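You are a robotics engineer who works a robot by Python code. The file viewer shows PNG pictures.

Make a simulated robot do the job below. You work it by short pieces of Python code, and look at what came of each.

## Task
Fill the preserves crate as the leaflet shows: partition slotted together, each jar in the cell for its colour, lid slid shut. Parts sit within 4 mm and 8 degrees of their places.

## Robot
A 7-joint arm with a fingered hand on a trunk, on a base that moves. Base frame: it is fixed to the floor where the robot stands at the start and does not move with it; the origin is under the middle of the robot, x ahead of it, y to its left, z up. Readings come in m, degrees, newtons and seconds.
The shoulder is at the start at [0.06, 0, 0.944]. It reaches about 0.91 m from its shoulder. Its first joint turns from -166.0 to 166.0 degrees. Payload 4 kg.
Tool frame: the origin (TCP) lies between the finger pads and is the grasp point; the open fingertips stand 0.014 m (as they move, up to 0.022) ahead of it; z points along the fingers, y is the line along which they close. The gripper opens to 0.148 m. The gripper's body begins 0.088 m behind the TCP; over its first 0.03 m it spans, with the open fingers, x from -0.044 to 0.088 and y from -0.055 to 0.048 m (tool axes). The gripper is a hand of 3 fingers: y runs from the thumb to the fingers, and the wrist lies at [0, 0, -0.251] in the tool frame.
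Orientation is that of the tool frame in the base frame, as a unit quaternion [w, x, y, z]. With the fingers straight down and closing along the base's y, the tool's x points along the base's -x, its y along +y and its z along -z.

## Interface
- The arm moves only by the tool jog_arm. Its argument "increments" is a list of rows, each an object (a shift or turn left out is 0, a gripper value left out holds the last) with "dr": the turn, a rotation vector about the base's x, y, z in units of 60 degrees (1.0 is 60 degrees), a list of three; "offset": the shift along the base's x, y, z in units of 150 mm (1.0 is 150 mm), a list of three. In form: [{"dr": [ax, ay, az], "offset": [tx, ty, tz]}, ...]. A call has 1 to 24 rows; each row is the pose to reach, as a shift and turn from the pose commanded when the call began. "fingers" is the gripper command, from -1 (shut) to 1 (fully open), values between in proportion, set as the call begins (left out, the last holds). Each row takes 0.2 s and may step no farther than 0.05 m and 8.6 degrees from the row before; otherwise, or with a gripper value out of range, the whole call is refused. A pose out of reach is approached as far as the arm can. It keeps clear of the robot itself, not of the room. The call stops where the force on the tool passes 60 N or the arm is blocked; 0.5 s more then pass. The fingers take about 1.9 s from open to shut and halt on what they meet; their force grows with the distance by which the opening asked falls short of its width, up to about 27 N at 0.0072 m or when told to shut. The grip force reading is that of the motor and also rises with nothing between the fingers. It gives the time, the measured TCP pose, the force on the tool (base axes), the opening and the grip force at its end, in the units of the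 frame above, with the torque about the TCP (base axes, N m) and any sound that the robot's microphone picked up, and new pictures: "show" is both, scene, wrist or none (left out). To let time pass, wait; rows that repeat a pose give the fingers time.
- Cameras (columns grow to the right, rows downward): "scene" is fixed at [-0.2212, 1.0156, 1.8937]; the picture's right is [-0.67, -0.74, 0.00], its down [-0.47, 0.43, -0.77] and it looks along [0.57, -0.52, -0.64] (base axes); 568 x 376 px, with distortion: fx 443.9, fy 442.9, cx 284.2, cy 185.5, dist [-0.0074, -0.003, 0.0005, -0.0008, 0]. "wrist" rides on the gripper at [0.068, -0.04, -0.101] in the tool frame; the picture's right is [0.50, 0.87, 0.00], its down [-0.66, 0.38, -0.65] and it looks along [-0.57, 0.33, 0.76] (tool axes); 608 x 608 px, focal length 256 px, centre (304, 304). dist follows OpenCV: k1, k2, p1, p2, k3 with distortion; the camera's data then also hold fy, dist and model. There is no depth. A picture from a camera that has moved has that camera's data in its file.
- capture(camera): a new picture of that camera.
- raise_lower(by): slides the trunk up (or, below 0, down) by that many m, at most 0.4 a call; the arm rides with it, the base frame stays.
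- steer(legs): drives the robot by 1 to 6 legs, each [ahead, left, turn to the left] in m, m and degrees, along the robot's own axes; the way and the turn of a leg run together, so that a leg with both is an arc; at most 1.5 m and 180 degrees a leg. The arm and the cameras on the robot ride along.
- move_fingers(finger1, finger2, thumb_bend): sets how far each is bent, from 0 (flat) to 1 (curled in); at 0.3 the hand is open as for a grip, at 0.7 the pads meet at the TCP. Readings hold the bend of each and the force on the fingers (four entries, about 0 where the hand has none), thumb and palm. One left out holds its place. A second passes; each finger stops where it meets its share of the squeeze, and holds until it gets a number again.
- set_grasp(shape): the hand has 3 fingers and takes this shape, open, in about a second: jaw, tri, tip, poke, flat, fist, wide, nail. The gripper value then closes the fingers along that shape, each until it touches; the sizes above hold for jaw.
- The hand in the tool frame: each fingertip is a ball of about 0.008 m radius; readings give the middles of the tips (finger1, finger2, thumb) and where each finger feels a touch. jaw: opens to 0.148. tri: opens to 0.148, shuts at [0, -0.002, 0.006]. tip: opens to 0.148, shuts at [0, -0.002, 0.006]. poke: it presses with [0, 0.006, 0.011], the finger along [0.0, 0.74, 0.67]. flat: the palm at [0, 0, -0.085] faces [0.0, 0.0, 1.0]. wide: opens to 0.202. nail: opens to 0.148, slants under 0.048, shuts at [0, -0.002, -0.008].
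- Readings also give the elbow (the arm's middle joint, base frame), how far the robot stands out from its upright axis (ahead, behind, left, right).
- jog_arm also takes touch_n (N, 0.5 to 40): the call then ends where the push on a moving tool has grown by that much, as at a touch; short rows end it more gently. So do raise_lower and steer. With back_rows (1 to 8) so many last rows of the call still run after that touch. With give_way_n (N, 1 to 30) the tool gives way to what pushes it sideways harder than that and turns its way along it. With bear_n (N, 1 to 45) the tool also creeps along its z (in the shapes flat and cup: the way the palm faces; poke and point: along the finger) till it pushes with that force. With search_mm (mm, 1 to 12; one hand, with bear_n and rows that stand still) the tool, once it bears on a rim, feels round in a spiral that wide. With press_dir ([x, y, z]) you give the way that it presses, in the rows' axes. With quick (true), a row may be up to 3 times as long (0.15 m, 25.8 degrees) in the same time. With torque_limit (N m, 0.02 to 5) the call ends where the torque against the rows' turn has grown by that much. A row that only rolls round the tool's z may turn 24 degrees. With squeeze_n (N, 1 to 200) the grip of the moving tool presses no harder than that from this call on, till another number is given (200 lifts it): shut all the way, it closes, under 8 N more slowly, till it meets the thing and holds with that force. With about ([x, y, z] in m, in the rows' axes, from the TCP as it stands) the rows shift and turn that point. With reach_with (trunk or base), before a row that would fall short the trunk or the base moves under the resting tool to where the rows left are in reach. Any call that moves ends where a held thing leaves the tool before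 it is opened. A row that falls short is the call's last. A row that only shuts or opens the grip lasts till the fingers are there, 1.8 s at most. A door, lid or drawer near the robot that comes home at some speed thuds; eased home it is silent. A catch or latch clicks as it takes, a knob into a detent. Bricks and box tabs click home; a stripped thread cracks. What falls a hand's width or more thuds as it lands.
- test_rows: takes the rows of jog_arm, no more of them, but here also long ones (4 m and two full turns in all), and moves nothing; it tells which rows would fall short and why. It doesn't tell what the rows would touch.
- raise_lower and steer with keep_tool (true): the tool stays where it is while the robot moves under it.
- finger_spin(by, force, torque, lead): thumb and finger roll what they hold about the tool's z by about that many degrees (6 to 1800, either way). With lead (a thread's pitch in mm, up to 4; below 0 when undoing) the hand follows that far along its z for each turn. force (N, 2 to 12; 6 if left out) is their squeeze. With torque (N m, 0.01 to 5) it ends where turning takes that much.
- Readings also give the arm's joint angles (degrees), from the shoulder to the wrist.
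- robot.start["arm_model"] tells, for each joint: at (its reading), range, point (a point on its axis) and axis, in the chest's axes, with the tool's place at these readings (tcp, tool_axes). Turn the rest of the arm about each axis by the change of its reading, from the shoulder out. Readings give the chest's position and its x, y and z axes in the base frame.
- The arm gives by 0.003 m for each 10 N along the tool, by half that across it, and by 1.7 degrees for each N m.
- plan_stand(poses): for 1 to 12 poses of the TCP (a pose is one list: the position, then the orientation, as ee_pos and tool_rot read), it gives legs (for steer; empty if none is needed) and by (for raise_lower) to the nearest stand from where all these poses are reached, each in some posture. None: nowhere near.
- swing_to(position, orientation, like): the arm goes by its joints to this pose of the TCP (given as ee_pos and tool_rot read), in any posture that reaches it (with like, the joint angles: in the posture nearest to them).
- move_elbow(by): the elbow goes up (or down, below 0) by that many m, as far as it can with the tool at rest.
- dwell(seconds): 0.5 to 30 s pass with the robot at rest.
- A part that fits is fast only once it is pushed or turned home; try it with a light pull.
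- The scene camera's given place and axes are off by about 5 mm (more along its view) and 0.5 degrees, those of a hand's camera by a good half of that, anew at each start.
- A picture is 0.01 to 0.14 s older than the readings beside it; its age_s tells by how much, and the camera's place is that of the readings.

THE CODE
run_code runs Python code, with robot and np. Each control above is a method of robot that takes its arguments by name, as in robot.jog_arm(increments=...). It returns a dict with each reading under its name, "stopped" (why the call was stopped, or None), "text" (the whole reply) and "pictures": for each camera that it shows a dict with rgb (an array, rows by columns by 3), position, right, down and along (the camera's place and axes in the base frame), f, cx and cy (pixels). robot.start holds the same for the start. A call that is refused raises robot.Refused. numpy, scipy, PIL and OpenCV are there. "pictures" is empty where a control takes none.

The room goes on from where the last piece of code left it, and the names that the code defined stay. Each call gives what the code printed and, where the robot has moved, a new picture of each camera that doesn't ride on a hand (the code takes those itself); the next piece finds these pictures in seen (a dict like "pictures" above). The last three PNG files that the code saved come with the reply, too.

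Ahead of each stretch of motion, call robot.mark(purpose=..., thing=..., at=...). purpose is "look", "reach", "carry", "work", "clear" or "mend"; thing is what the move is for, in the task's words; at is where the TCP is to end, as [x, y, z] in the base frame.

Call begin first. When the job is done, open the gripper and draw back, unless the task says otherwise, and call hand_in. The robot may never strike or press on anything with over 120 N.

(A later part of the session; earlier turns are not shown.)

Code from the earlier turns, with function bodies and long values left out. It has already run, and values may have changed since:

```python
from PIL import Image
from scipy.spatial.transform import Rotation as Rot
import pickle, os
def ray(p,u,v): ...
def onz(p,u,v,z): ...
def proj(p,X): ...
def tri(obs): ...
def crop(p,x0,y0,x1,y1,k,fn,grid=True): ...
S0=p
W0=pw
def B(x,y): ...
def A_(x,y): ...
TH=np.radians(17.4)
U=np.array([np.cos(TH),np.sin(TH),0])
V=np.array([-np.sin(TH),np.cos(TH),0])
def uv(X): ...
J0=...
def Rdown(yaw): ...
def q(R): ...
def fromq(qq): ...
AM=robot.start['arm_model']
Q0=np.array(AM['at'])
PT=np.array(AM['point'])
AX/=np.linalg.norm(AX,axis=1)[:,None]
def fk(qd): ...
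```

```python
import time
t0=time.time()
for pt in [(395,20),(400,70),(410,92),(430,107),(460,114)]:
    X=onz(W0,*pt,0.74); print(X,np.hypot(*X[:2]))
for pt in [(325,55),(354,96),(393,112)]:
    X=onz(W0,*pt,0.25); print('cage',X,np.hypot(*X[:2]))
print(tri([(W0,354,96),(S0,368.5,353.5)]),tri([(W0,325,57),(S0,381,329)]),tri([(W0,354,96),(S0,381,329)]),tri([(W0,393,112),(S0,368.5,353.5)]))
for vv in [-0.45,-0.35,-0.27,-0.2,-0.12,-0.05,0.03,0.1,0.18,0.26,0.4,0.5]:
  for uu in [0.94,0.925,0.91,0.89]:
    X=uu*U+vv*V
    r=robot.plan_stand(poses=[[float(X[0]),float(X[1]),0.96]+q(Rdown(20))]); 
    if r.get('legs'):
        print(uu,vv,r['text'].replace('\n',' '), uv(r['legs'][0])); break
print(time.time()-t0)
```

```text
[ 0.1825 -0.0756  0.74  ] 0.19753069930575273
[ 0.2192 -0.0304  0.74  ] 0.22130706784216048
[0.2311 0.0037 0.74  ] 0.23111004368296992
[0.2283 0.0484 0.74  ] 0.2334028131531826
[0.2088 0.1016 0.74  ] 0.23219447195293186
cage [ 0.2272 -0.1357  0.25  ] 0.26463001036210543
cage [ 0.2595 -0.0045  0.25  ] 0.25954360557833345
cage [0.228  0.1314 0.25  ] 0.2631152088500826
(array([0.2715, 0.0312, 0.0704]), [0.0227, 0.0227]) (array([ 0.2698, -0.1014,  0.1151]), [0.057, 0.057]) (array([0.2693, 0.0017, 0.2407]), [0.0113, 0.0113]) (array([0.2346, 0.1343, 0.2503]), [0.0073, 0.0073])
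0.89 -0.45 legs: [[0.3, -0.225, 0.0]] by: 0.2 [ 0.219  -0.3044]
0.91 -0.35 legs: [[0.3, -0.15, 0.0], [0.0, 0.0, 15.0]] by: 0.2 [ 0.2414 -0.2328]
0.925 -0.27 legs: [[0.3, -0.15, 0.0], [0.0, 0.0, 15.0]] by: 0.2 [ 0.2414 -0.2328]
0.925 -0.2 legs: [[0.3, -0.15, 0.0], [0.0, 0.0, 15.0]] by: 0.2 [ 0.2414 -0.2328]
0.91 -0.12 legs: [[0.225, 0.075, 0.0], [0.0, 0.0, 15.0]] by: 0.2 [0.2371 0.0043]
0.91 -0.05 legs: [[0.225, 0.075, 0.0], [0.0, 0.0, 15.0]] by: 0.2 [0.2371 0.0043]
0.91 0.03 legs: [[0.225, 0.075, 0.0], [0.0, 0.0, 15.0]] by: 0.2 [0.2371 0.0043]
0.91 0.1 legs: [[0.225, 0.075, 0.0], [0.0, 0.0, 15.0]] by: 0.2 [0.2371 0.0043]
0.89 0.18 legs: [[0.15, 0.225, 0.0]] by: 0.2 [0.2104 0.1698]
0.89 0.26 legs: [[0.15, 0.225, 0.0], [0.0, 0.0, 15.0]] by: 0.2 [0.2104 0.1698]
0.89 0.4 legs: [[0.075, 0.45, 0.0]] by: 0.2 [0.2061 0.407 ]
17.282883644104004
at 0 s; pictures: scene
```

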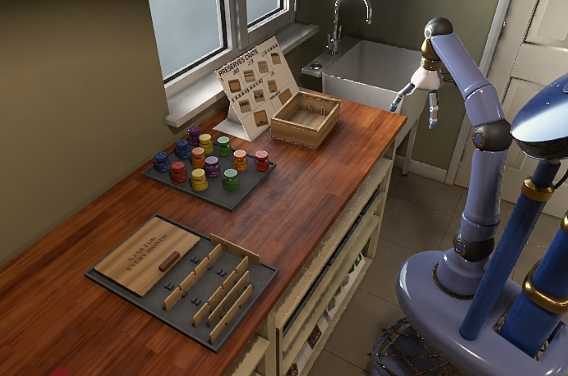

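```python
ST={'r':robot.start}
LOG=[]
def upd(r):
    if 'ee_pos' in r: ST['r']=r
    return r
def pos(): return np.array(ST['r']['ee_pos'],float)
def rot(): return fromq(ST['r']['tool_rot'])
def W(u,v,z): return u*U+v*V+np.array([0,0,z])
def brief(r,extra=()):
    print('t',r['time'],'stop',r['stopped'],'pos',r['ee_pos'],'uv',uv(r['ee_pos']),'q',r['tool_rot'],'F',r['force'],'T',r['wrist_torque'],'gap',r['finger_gap'],'grip',r['grip_force'],'j',r['joint angles'],*[(k,r.get(k)) for k in extra])
def base():
    b=ST['r']['robot x, y, heading']; c=ST['r']['chest position']
    return np.array([c[0],c[1],b[2]])
def drive(u,v,hd=17.4,**kw):
    b=base(); D=W(u,v,0)[:2]-b[:2]; th=np.radians(b[2]); dth=np.radians(hd-b[2])
    if abs(hd-b[2])<1.0: dth=0
    a=-(th+dth/2); k=1 if abs(dth)<1e-4 else (dth/2)/np.sin(dth/2)
    d=k*np.array([[np.cos(a),-np.sin(a)],[np.sin(a),np.cos(a)]])@D
    r=upd(robot.steer(legs=[[float(d[0]),float(d[1]),float(np.degrees(dth))]],**kw))
    print('base',r['robot x, y, heading'],uv(base()),r['chest position'],r['stopped'])
    return r
def fl(x): return [round(float(a),4) for a in x]
robot.mark(purpose='look',thing='leaflet and crate',at=fl(W(0.79,-0.36,1.18)))
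r=upd(robot.raise_lower(by=0.2)); print(r['text'])
r=drive(0.19,-0.22); print(r['text'])
PICS={}
def snap(name,k=2,save=True):
    p=robot.capture(camera='wrist')['pictures']['wrist']; p=dict(p); p['r']={a:b for a,b in ST['r'].items() if a not in('pictures',)}
    PICS[name]=p
    pickle.dump(PICS,open('pics.pkl','wb'))
    if save: Image.fromarray(p['rgb']).resize((608*k,608*k),Image.BICUBIC).save(name+'.png')
    return p
snap('w1')
```

```text
time: 2.8
ee_pos: [0.3777, -0.1172, 1.3961]
tool_rot: [0.001, 0.0, 1.0, -0.001]
force: [0.7, 0.3, -0.9]
wrist_torque: [0.0, 0.03, -0.01]
finger_gap: 0.1483
grip_force: 0.0
shape: jaw
bend: [0.3, 0.3, 0.3]
finger forces: [0.1, 0.0, 0.1, 0.0, 0.1, 0.0]
fingertips: [[0.0711, 0.0407, 0.0056], [-0.0713, 0.0412, 0.0058], [0.0005, -0.082, 0.0062]]
joint angles: [18.2, 4.1, -2.0, 60.7, 0.2, 115.0, -110.2]
elbow: [0.1182, -0.02, 1.4751]
trunk travel left (down, up): [-0.579, 0.011]
robot x, y, heading: [-0.0029, -0.0002, 0.2]
stands out: [0.461, 0.285, 0.341, 0.261]
chest position: [-0.0002, -0.0012, 1.1431]
chest axes: [[1.0, 0.0, -0.0001], [0.0, 1.0, -0.0001], [0.0001, 0.0001, 1.0]]
base [0.2471, -0.1524, 17.1] [ 0.1892 -0.2182] [0.2458, -0.1516, 1.1433] None
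time: 5.4
ee_pos: [0.6417, -0.1502, 1.3979]
tool_rot: [0.002, -0.149, 0.989, 0.0]
force: [-0.8, 0.9, -0.1]
wrist_torque: [0.0, -0.01, -0.01]
finger_gap: 0.1483
grip_force: 0.1
shape: jaw
bend: [0.3, 0.3, 0.3]
finger forces: [0.0, 0.0, 0.0, 0.0, 0.0, 0.0]
fingertips: [[0.0711, 0.0407, 0.0056], [-0.0713, 0.0412, 0.0058], [0.0005, -0.082, 0.0062]]
joint angles: [18.1, 4.3, -2.0, 60.4, 0.2, 115.2, -110.1]
elbow: [0.3628, -0.1336, 1.4754]
trunk travel left (down, up): [-0.579, 0.011]
robot x, y, heading: [0.2471, -0.1524, 17.1]
stands out: [0.461, 0.32, 0.341, 0.302]
chest position: [0.2458, -0.1516, 1.1433]
chest axes: [[0.9559, 0.2937, 0.0], [-0.2937, 0.9559, -0.0002], [-0.0001, 0.0002, 1.0]]
at 5 s; pictures: scene, w1.png
```

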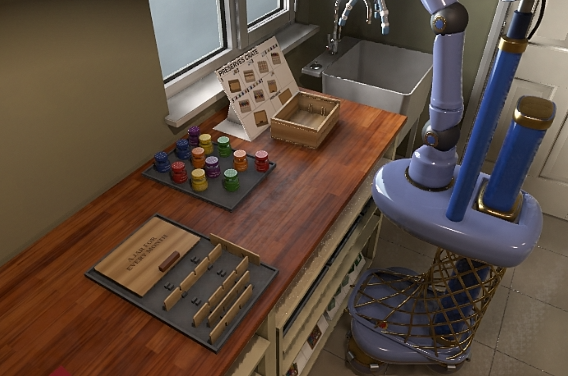

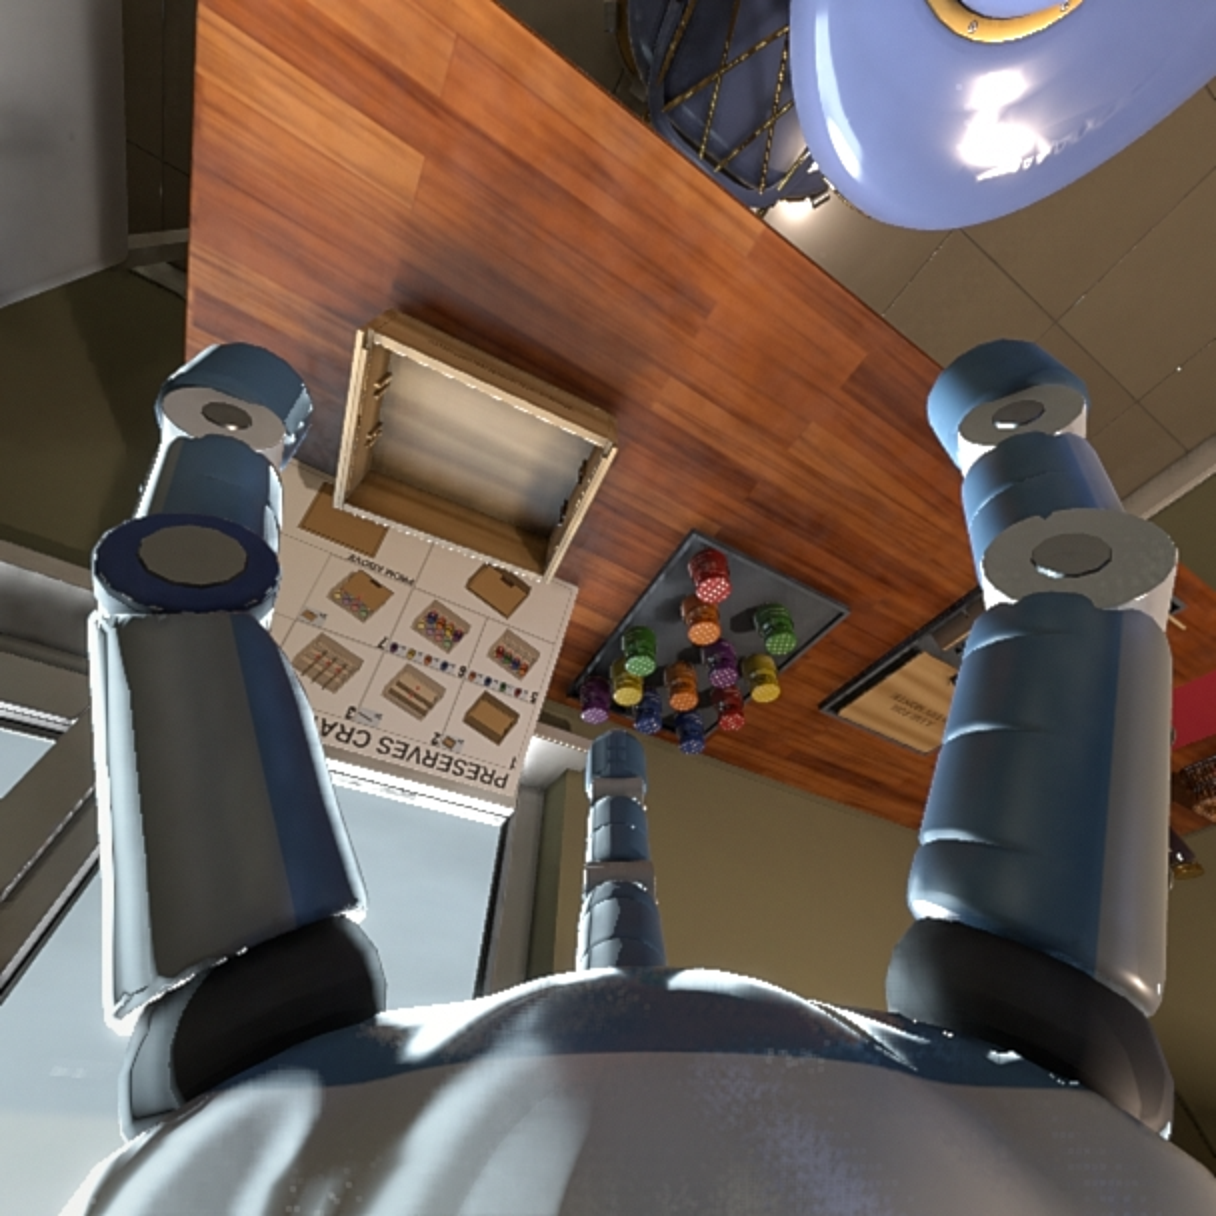

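```python
p=PICS['w1']
fr=np.ascontiguousarray(p['rgb'][::-1,::-1])
crop(fr,310,190,480,350,8,'a.png',grid=False)
crop(p,155,145,320,300,8,'b.png')
S1=seen['scene']
crop(S1,320,150,560,376,5,'c.png')
```

```text
at 5 s; pictures: a.png, b.png, c.png
```

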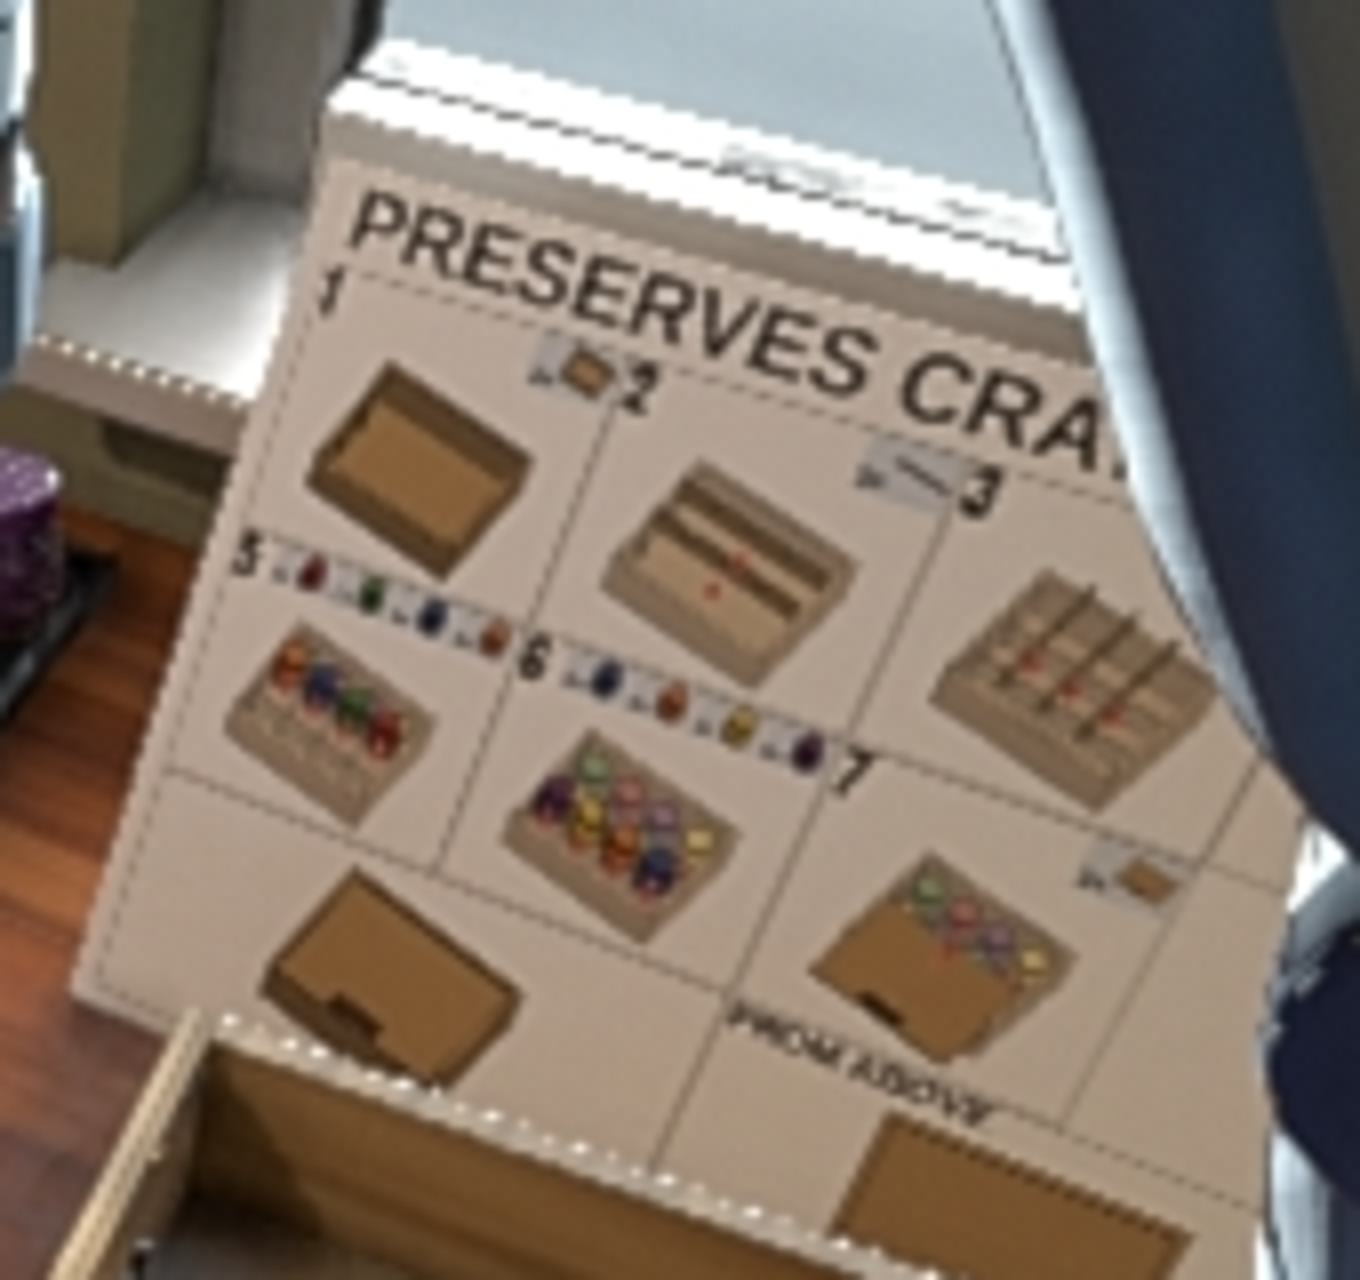

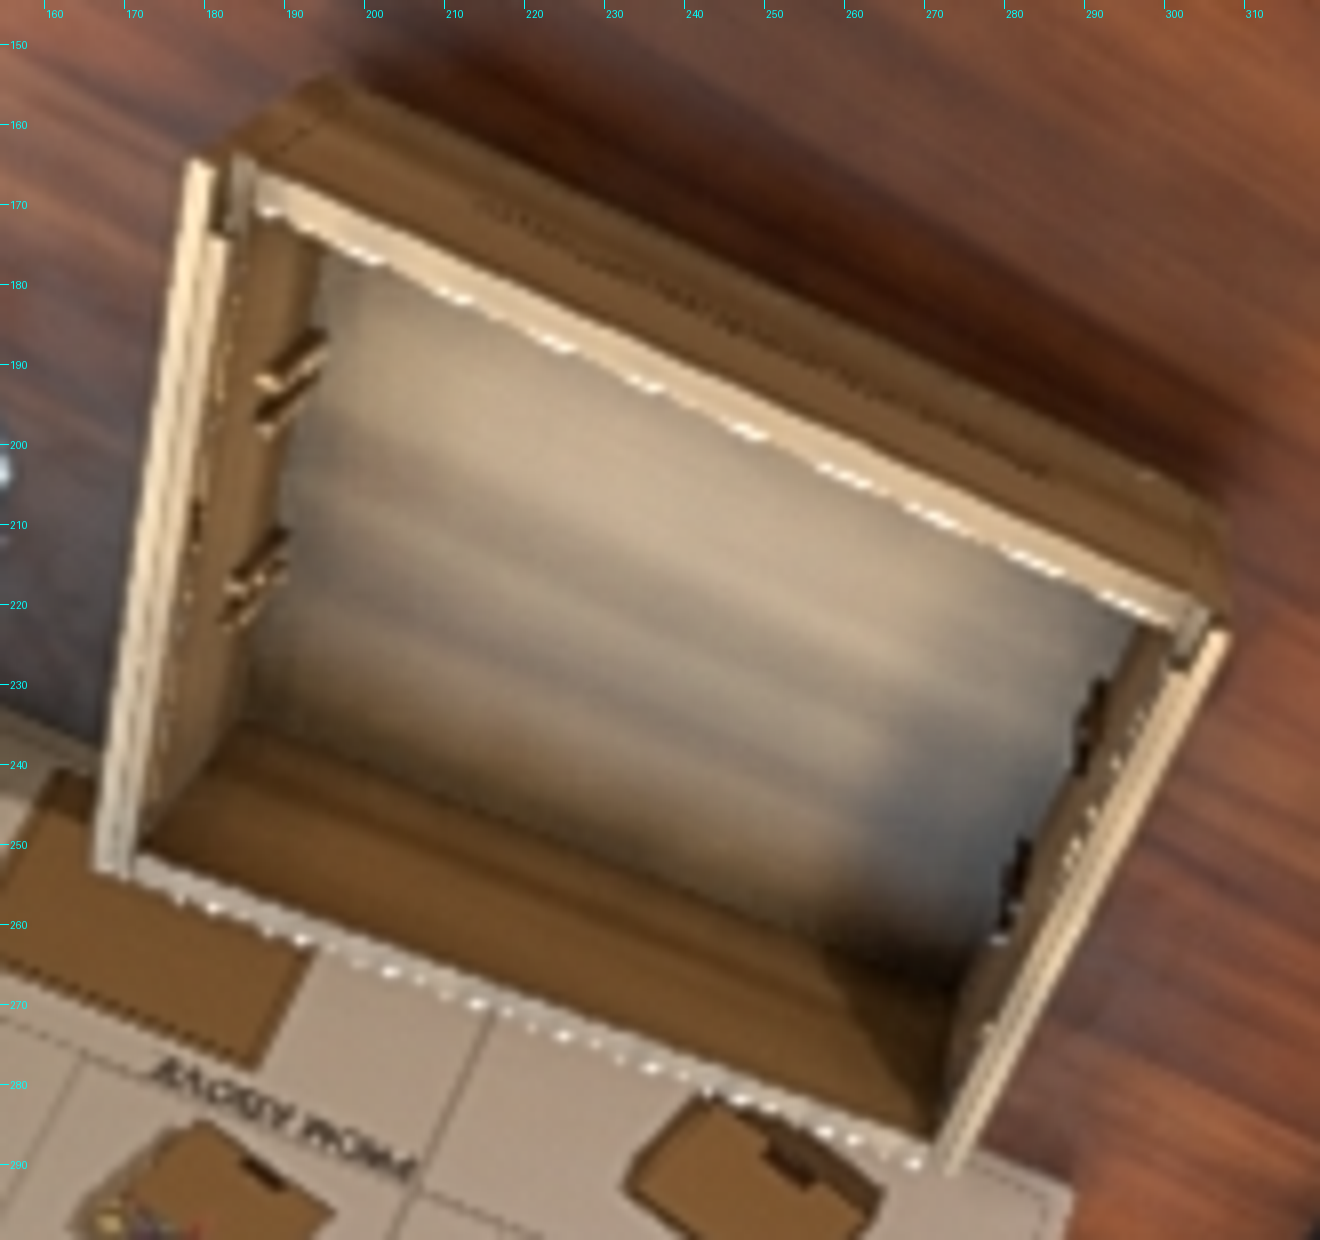

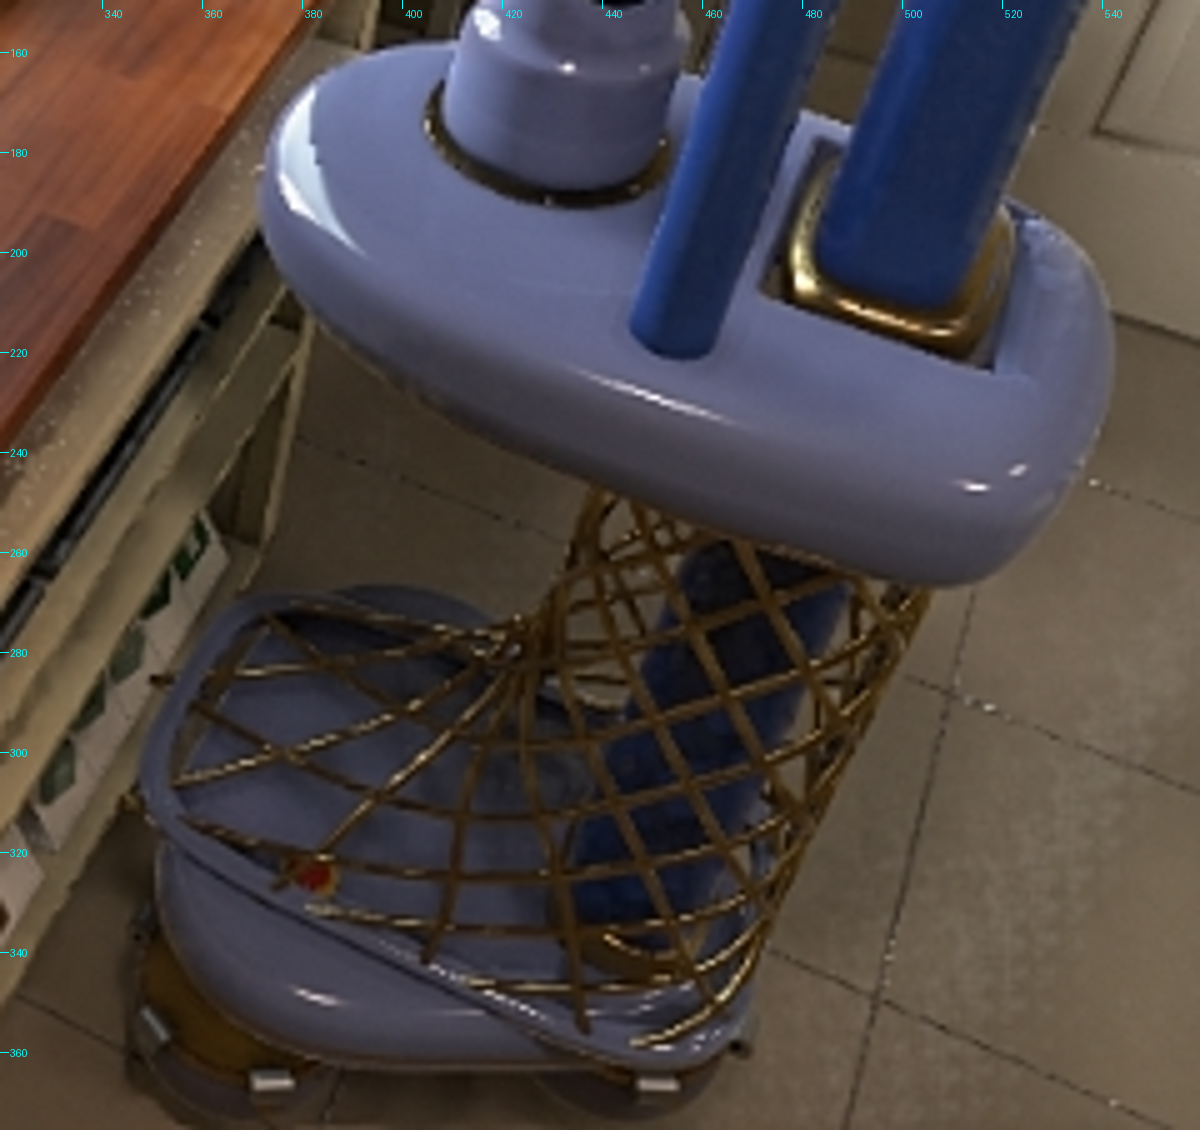

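```python
def Bq(x,y,x0,y0,k): return (x0+x/k-.5,y0+y/k-.5)
for n,pt in [('FR',(188,160)),('FL',(1232,635)),('BR',(95,868)),('BL',(957,1175))]:
    X=onz(p,*Bq(*pt,155,145,8),0.985); print(n,X,uv(X))
for n,pt,z in [('wheel',(128,1010),.05),('wheel',(135,935),.05),('cabfloor',(10,995),0),('cabfloor',(262,545),0),('spike',(122,803),.25),('spike',(150,680),.25)]:
    X=onz(S1,*Bq(*pt,320,150,5),z); print(n,X,uv(X))

def make_path(wps,vmax=0.044,wmax=7.8,blend=0.04,acc=0.016,vend=None,start=None):
    """rows (absolute poses) through waypoints with rounded corners and eased speed"""
    P=[pos() if start is None else start[0]]+[np.array(w[0],float) for w in wps]; Rs=[rot() if start is None else start[1]]
    for w in wps: Rs.append(Rs[-1] if w[1] is None else w[1])
    n=len(P)-1; N=400
    L=np.array([max(np.linalg.norm(P[i+1]-P[i]),np.degrees((Rs[i+1]*Rs[i].inv()).magnitude())/wmax*vmax,1e-5) for i in range(n)])
    cum=np.r_[0,np.cumsum(L)]
    def lin(s):
        i=min(max(np.searchsorted(cum,s,side='right')-1,0),n-1); f=(s-cum[i])/L[i]
        return P[i]+f*(P[i+1]-P[i]), Rot.from_rotvec(f*(Rs[i+1]*Rs[i].inv()).as_rotvec())*Rs[i]
    def at(s):
        for i in range(1,n):
            b=min(blend,L[i-1]*.5,L[i]*.5)
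            if abs(s-cum[i])<b:
                t=(s-cum[i]+b)/(2*b); a,Ra=lin(cum[i]-b); c,Rc=lin(cum[i]+b)
                ra=(Ra*Rs[i].inv()).as_rotvec(); rc=(Rc*Rs[i].inv()).as_rotvec()
                return (1-t)**2*a+2*t*(1-t)*P[i]+t*t*c, Rot.from_rotvec((1-t)**2*ra+t*t*rc)*Rs[i]
        return lin(s)
    T=cum[-1]; ve=acc*.6 if vend is None else vend
    m=1
    while True:
        v=np.array([min(vmax,acc*(k+.8),ve+acc*(m-1-k)) for k in range(m)])
        if v.sum()>=T: break
        m+=1
    ss=np.cumsum(v)/v.sum()*T
    return [at(min(s,T)) for s in ss]
def rows_of(path,p0=None,R0=None):
    p0=pos() if p0 is None else p0; R0=rot() if R0 is None else R0
    return [{'offset':[float(a) for a in (P-p0)/0.15],'dr':[float(a) for a in np.degrees((R*R0.inv()).as_rotvec())/60]} for P,R in path]
def test(wps):
    r=robot.test_rows(increments=rows_of([(np.array(a,float),b if b is not None else rot()) for a,b in wps])); return r['text']
def go(wps,vmax=0.044,wmax=7.8,blend=0.04,acc=0.016,vend=None,quiet=False,hold=0,**kw):
    path=make_path(wps,vmax,wmax,blend,acc,vend); path+= [path[-1]]*hold
    while path:
        k=len(path) if len(path)<=24 else min(24,(len(path)+1)//2)
        part,path=path[:k],path[k:]
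        r=upd(robot.jog_arm(increments=rows_of(part),**kw))
        if r['stopped']: break
    if not quiet:
        brief(r); print('  err mm',(pos()-np.array(wps[-1][0]))*1000)
    return r
CAM=np.array([0.068,-0.04,-0.101])
cf=(onz(p,*Bq(188,160,155,145,8),0.985)+onz(p,*Bq(1232,635,155,145,8),0.985))/2
h=np.radians(21); cu=np.array([np.cos(h),np.sin(h),0]); cv=np.array([-np.sin(h),np.cos(h),0])
R1=Rdown(-9); camp=cf-0.025*cu; camp[2]=1.135
T1=camp-R1.apply(CAM); print(T1,uv(T1),test([(T1,R1)]))
robot.mark(purpose='look',thing='crate guide ribs and lid grooves',at=fl(T1))
r=go([(T1,R1)])
snap('w2')
```

```text
FR [ 0.8324 -0.2808  0.985 ] [ 0.7104 -0.5169]
FL [ 0.7347 -0.0375  0.985 ] [ 0.6899 -0.2554]
BR [ 1.0178 -0.2063  0.985 ] [ 0.9096 -0.5012]
BL [0.9199 0.0356 0.985 ] [ 0.8884 -0.2411]
wheel [0.375  0.0999 0.05  ] [ 0.3878 -0.0168]
wheel [0.4208 0.0387 0.05  ] [ 0.4131 -0.0889]
cabfloor [0.4752 0.1444 0.    ] [ 0.4967 -0.0043]
cabfloor [ 0.6653 -0.4584  0.    ] [ 0.4977 -0.6364]
spike [0.4437 0.0568 0.25  ] [ 0.4404 -0.0785]
spike [ 0.5146 -0.0611  0.25  ] [ 0.4728 -0.2122]
[ 0.8336 -0.1392  1.034 ] [ 0.7539 -0.3822] every row is in reach
fingertips at the last pose, as now bent (base frame): [[0.77, -0.088, 1.027], [0.91, -0.11, 1.027], [0.821, -0.22, 1.027]]
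t 8.3 stop None pos [0.8335, -0.1398, 1.0334] uv [ 0.7536 -0.3827] q [0.0, 0.077, 0.997, -0.002] F [-0.4, -0.1, 0.5] T [0.0, 0.02, 0.02] gap 0.1483 grip 0.1 j [15.5, 35.6, -3.3, 81.0, 2.0, 63.7, -83.2]
  err mm [-0.1488 -0.5643 -0.6   ]
at 8 s; pictures: scene, w2.png
```

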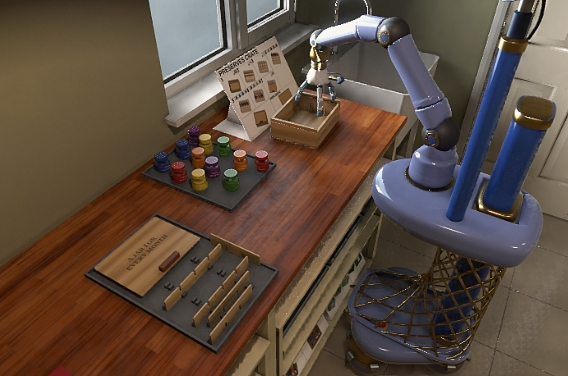

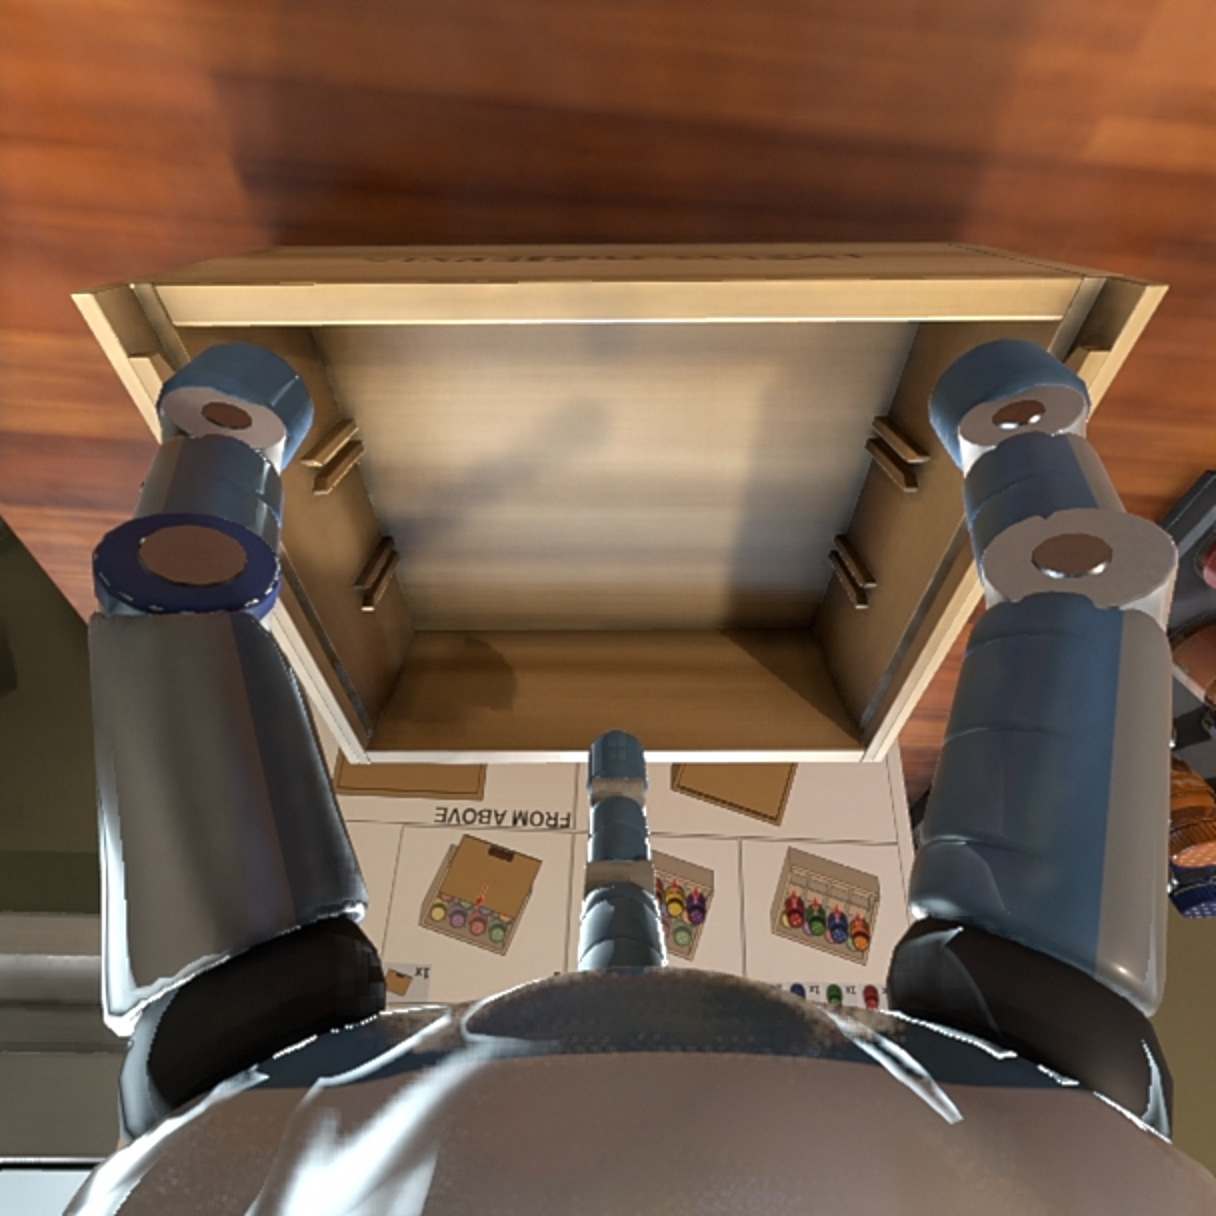

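```python
p=PICS['w2']
crop(p,25,110,225,330,6,'a.png')
crop(p,395,110,595,330,6,'b.png')
crop(np.ascontiguousarray(p['rgb'][::-1,::-1]),150,95,440,240,5,'c.png',grid=False)
```

```text
at 8 s; pictures: a.png, b.png, c.png
```

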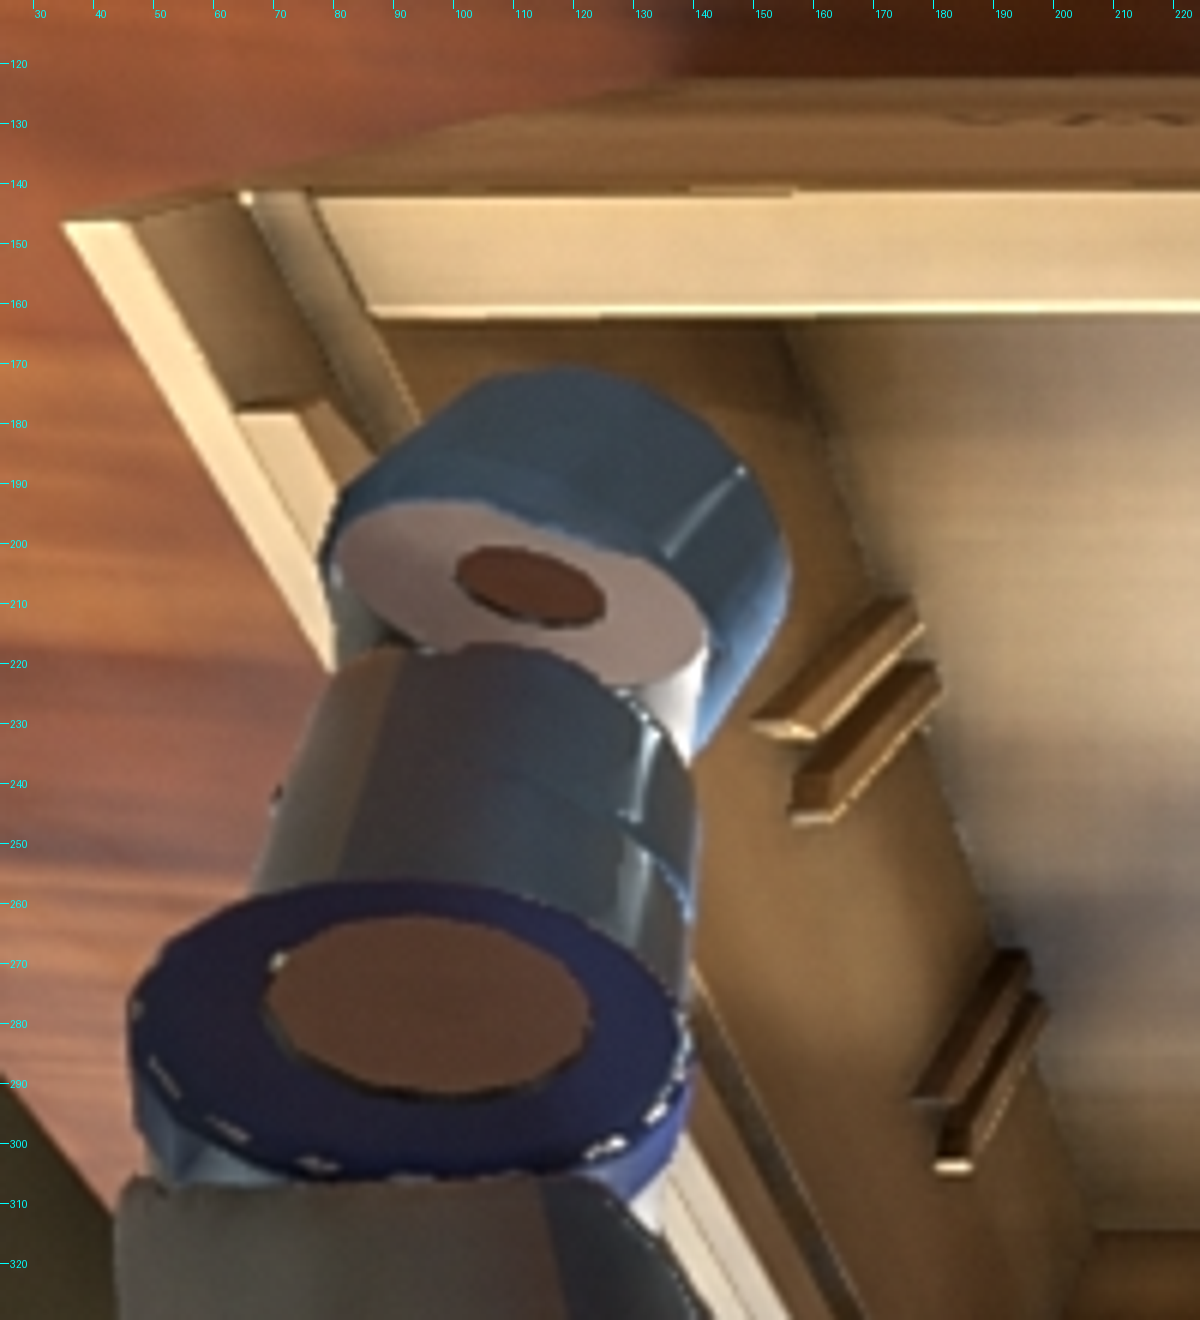

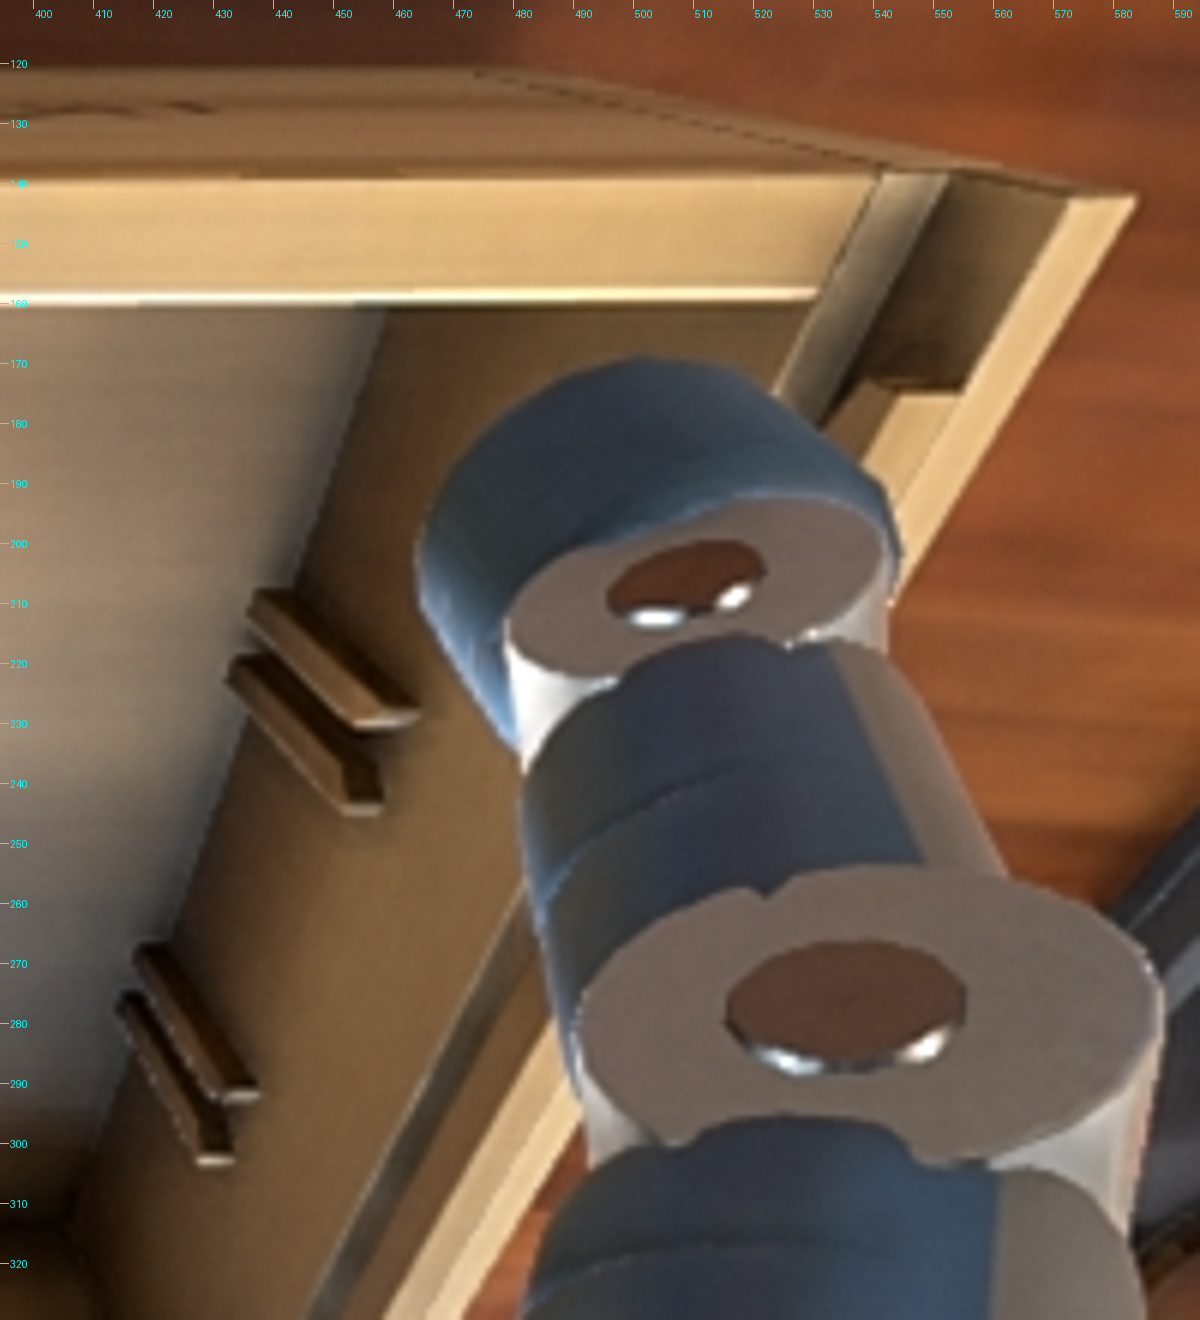

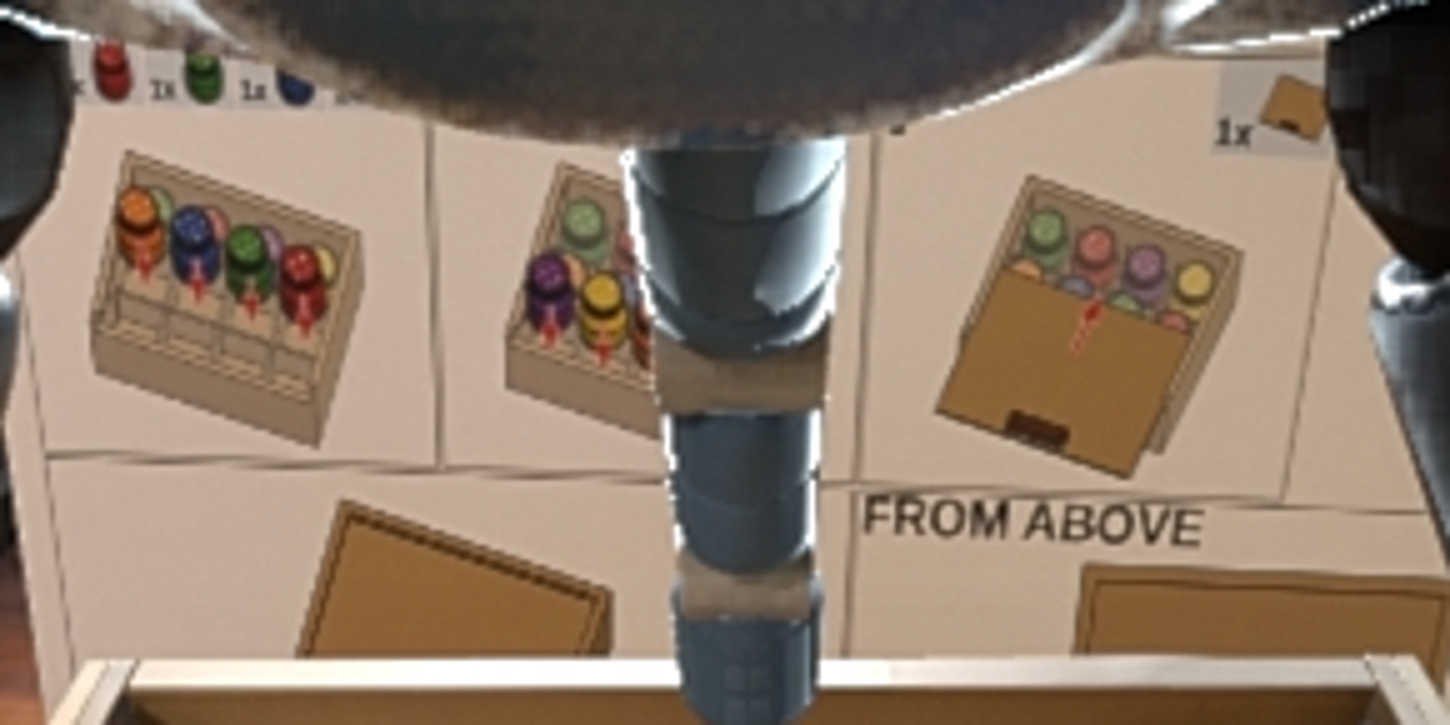

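```python
R2=Rdown(-69); camp=cf+0.035*cu+0.15*cv; camp[2]=1.155
T2=camp-R2.apply(CAM); print(T2,uv(T2),test([(T2,R2)]))
robot.mark(purpose='reach',thing='long partition strip',at=fl(W(0.70,0.48,0.94)))
r=go([(T2,R2)])
snap('w3')
```

```text
[ 0.8242 -0.0557  1.054 ] [ 0.7698 -0.2996] every row is in reach
fingertips at the last pose, as now bent (base frame): [[0.838, 0.026, 1.048], [0.888, -0.107, 1.048], [0.748, -0.084, 1.048]]
t 10.9 stop None pos [0.8242, -0.0557, 1.0545] uv [ 0.7698 -0.2996] q [0.0, 0.568, 0.823, 0.001] F [-0.6, -0.7, -1.0] T [0.0, -0.01, 0.02] gap 0.1483 grip 0.0 j [-1.0, 34.2, -14.5, 80.7, 9.0, 66.2, -18.5]
  err mm [-0.0005  0.0153  0.5   ]
at 11 s; pictures: scene, w3.png
```

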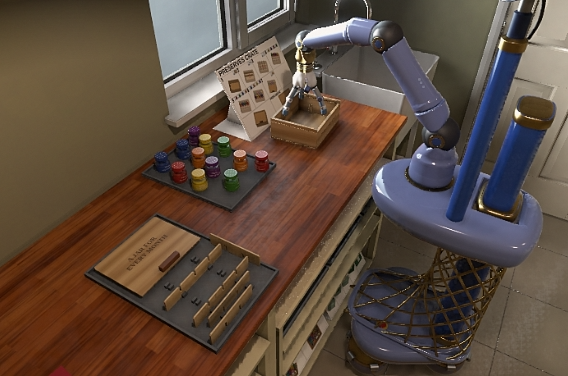

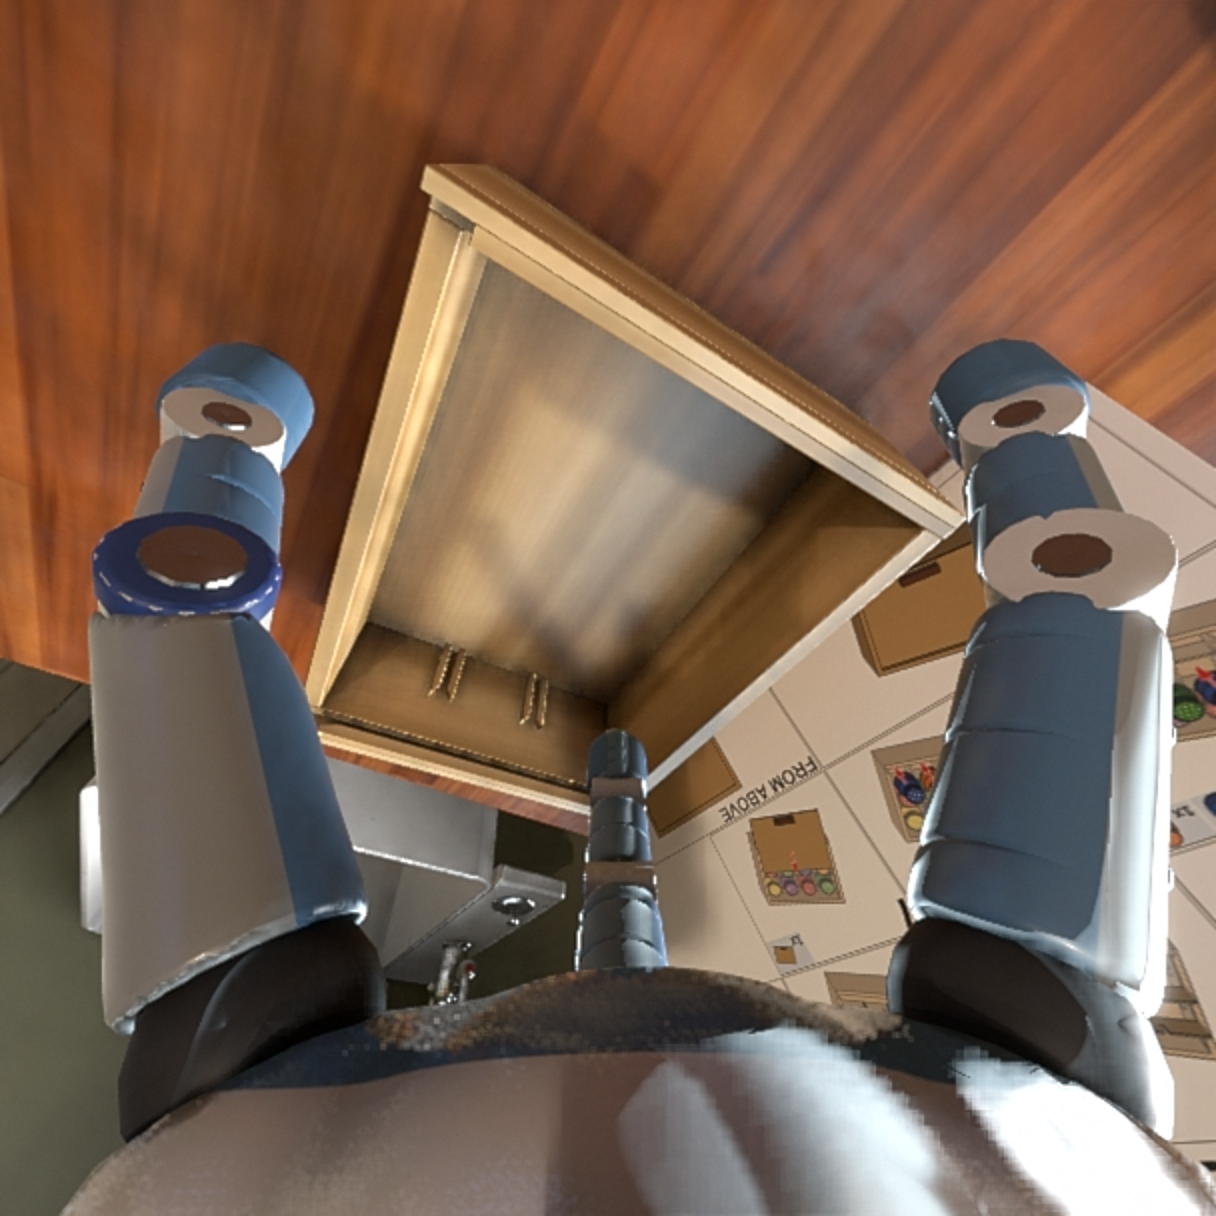

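```python
p=PICS['w3']
crop(p,195,70,315,170,10,'a.png')
crop(p,145,290,335,420,8,'b.png')
crop(p,380,190,500,310,10,'c.png')
```

```text
at 11 s; pictures: a.png, b.png, c.png
```

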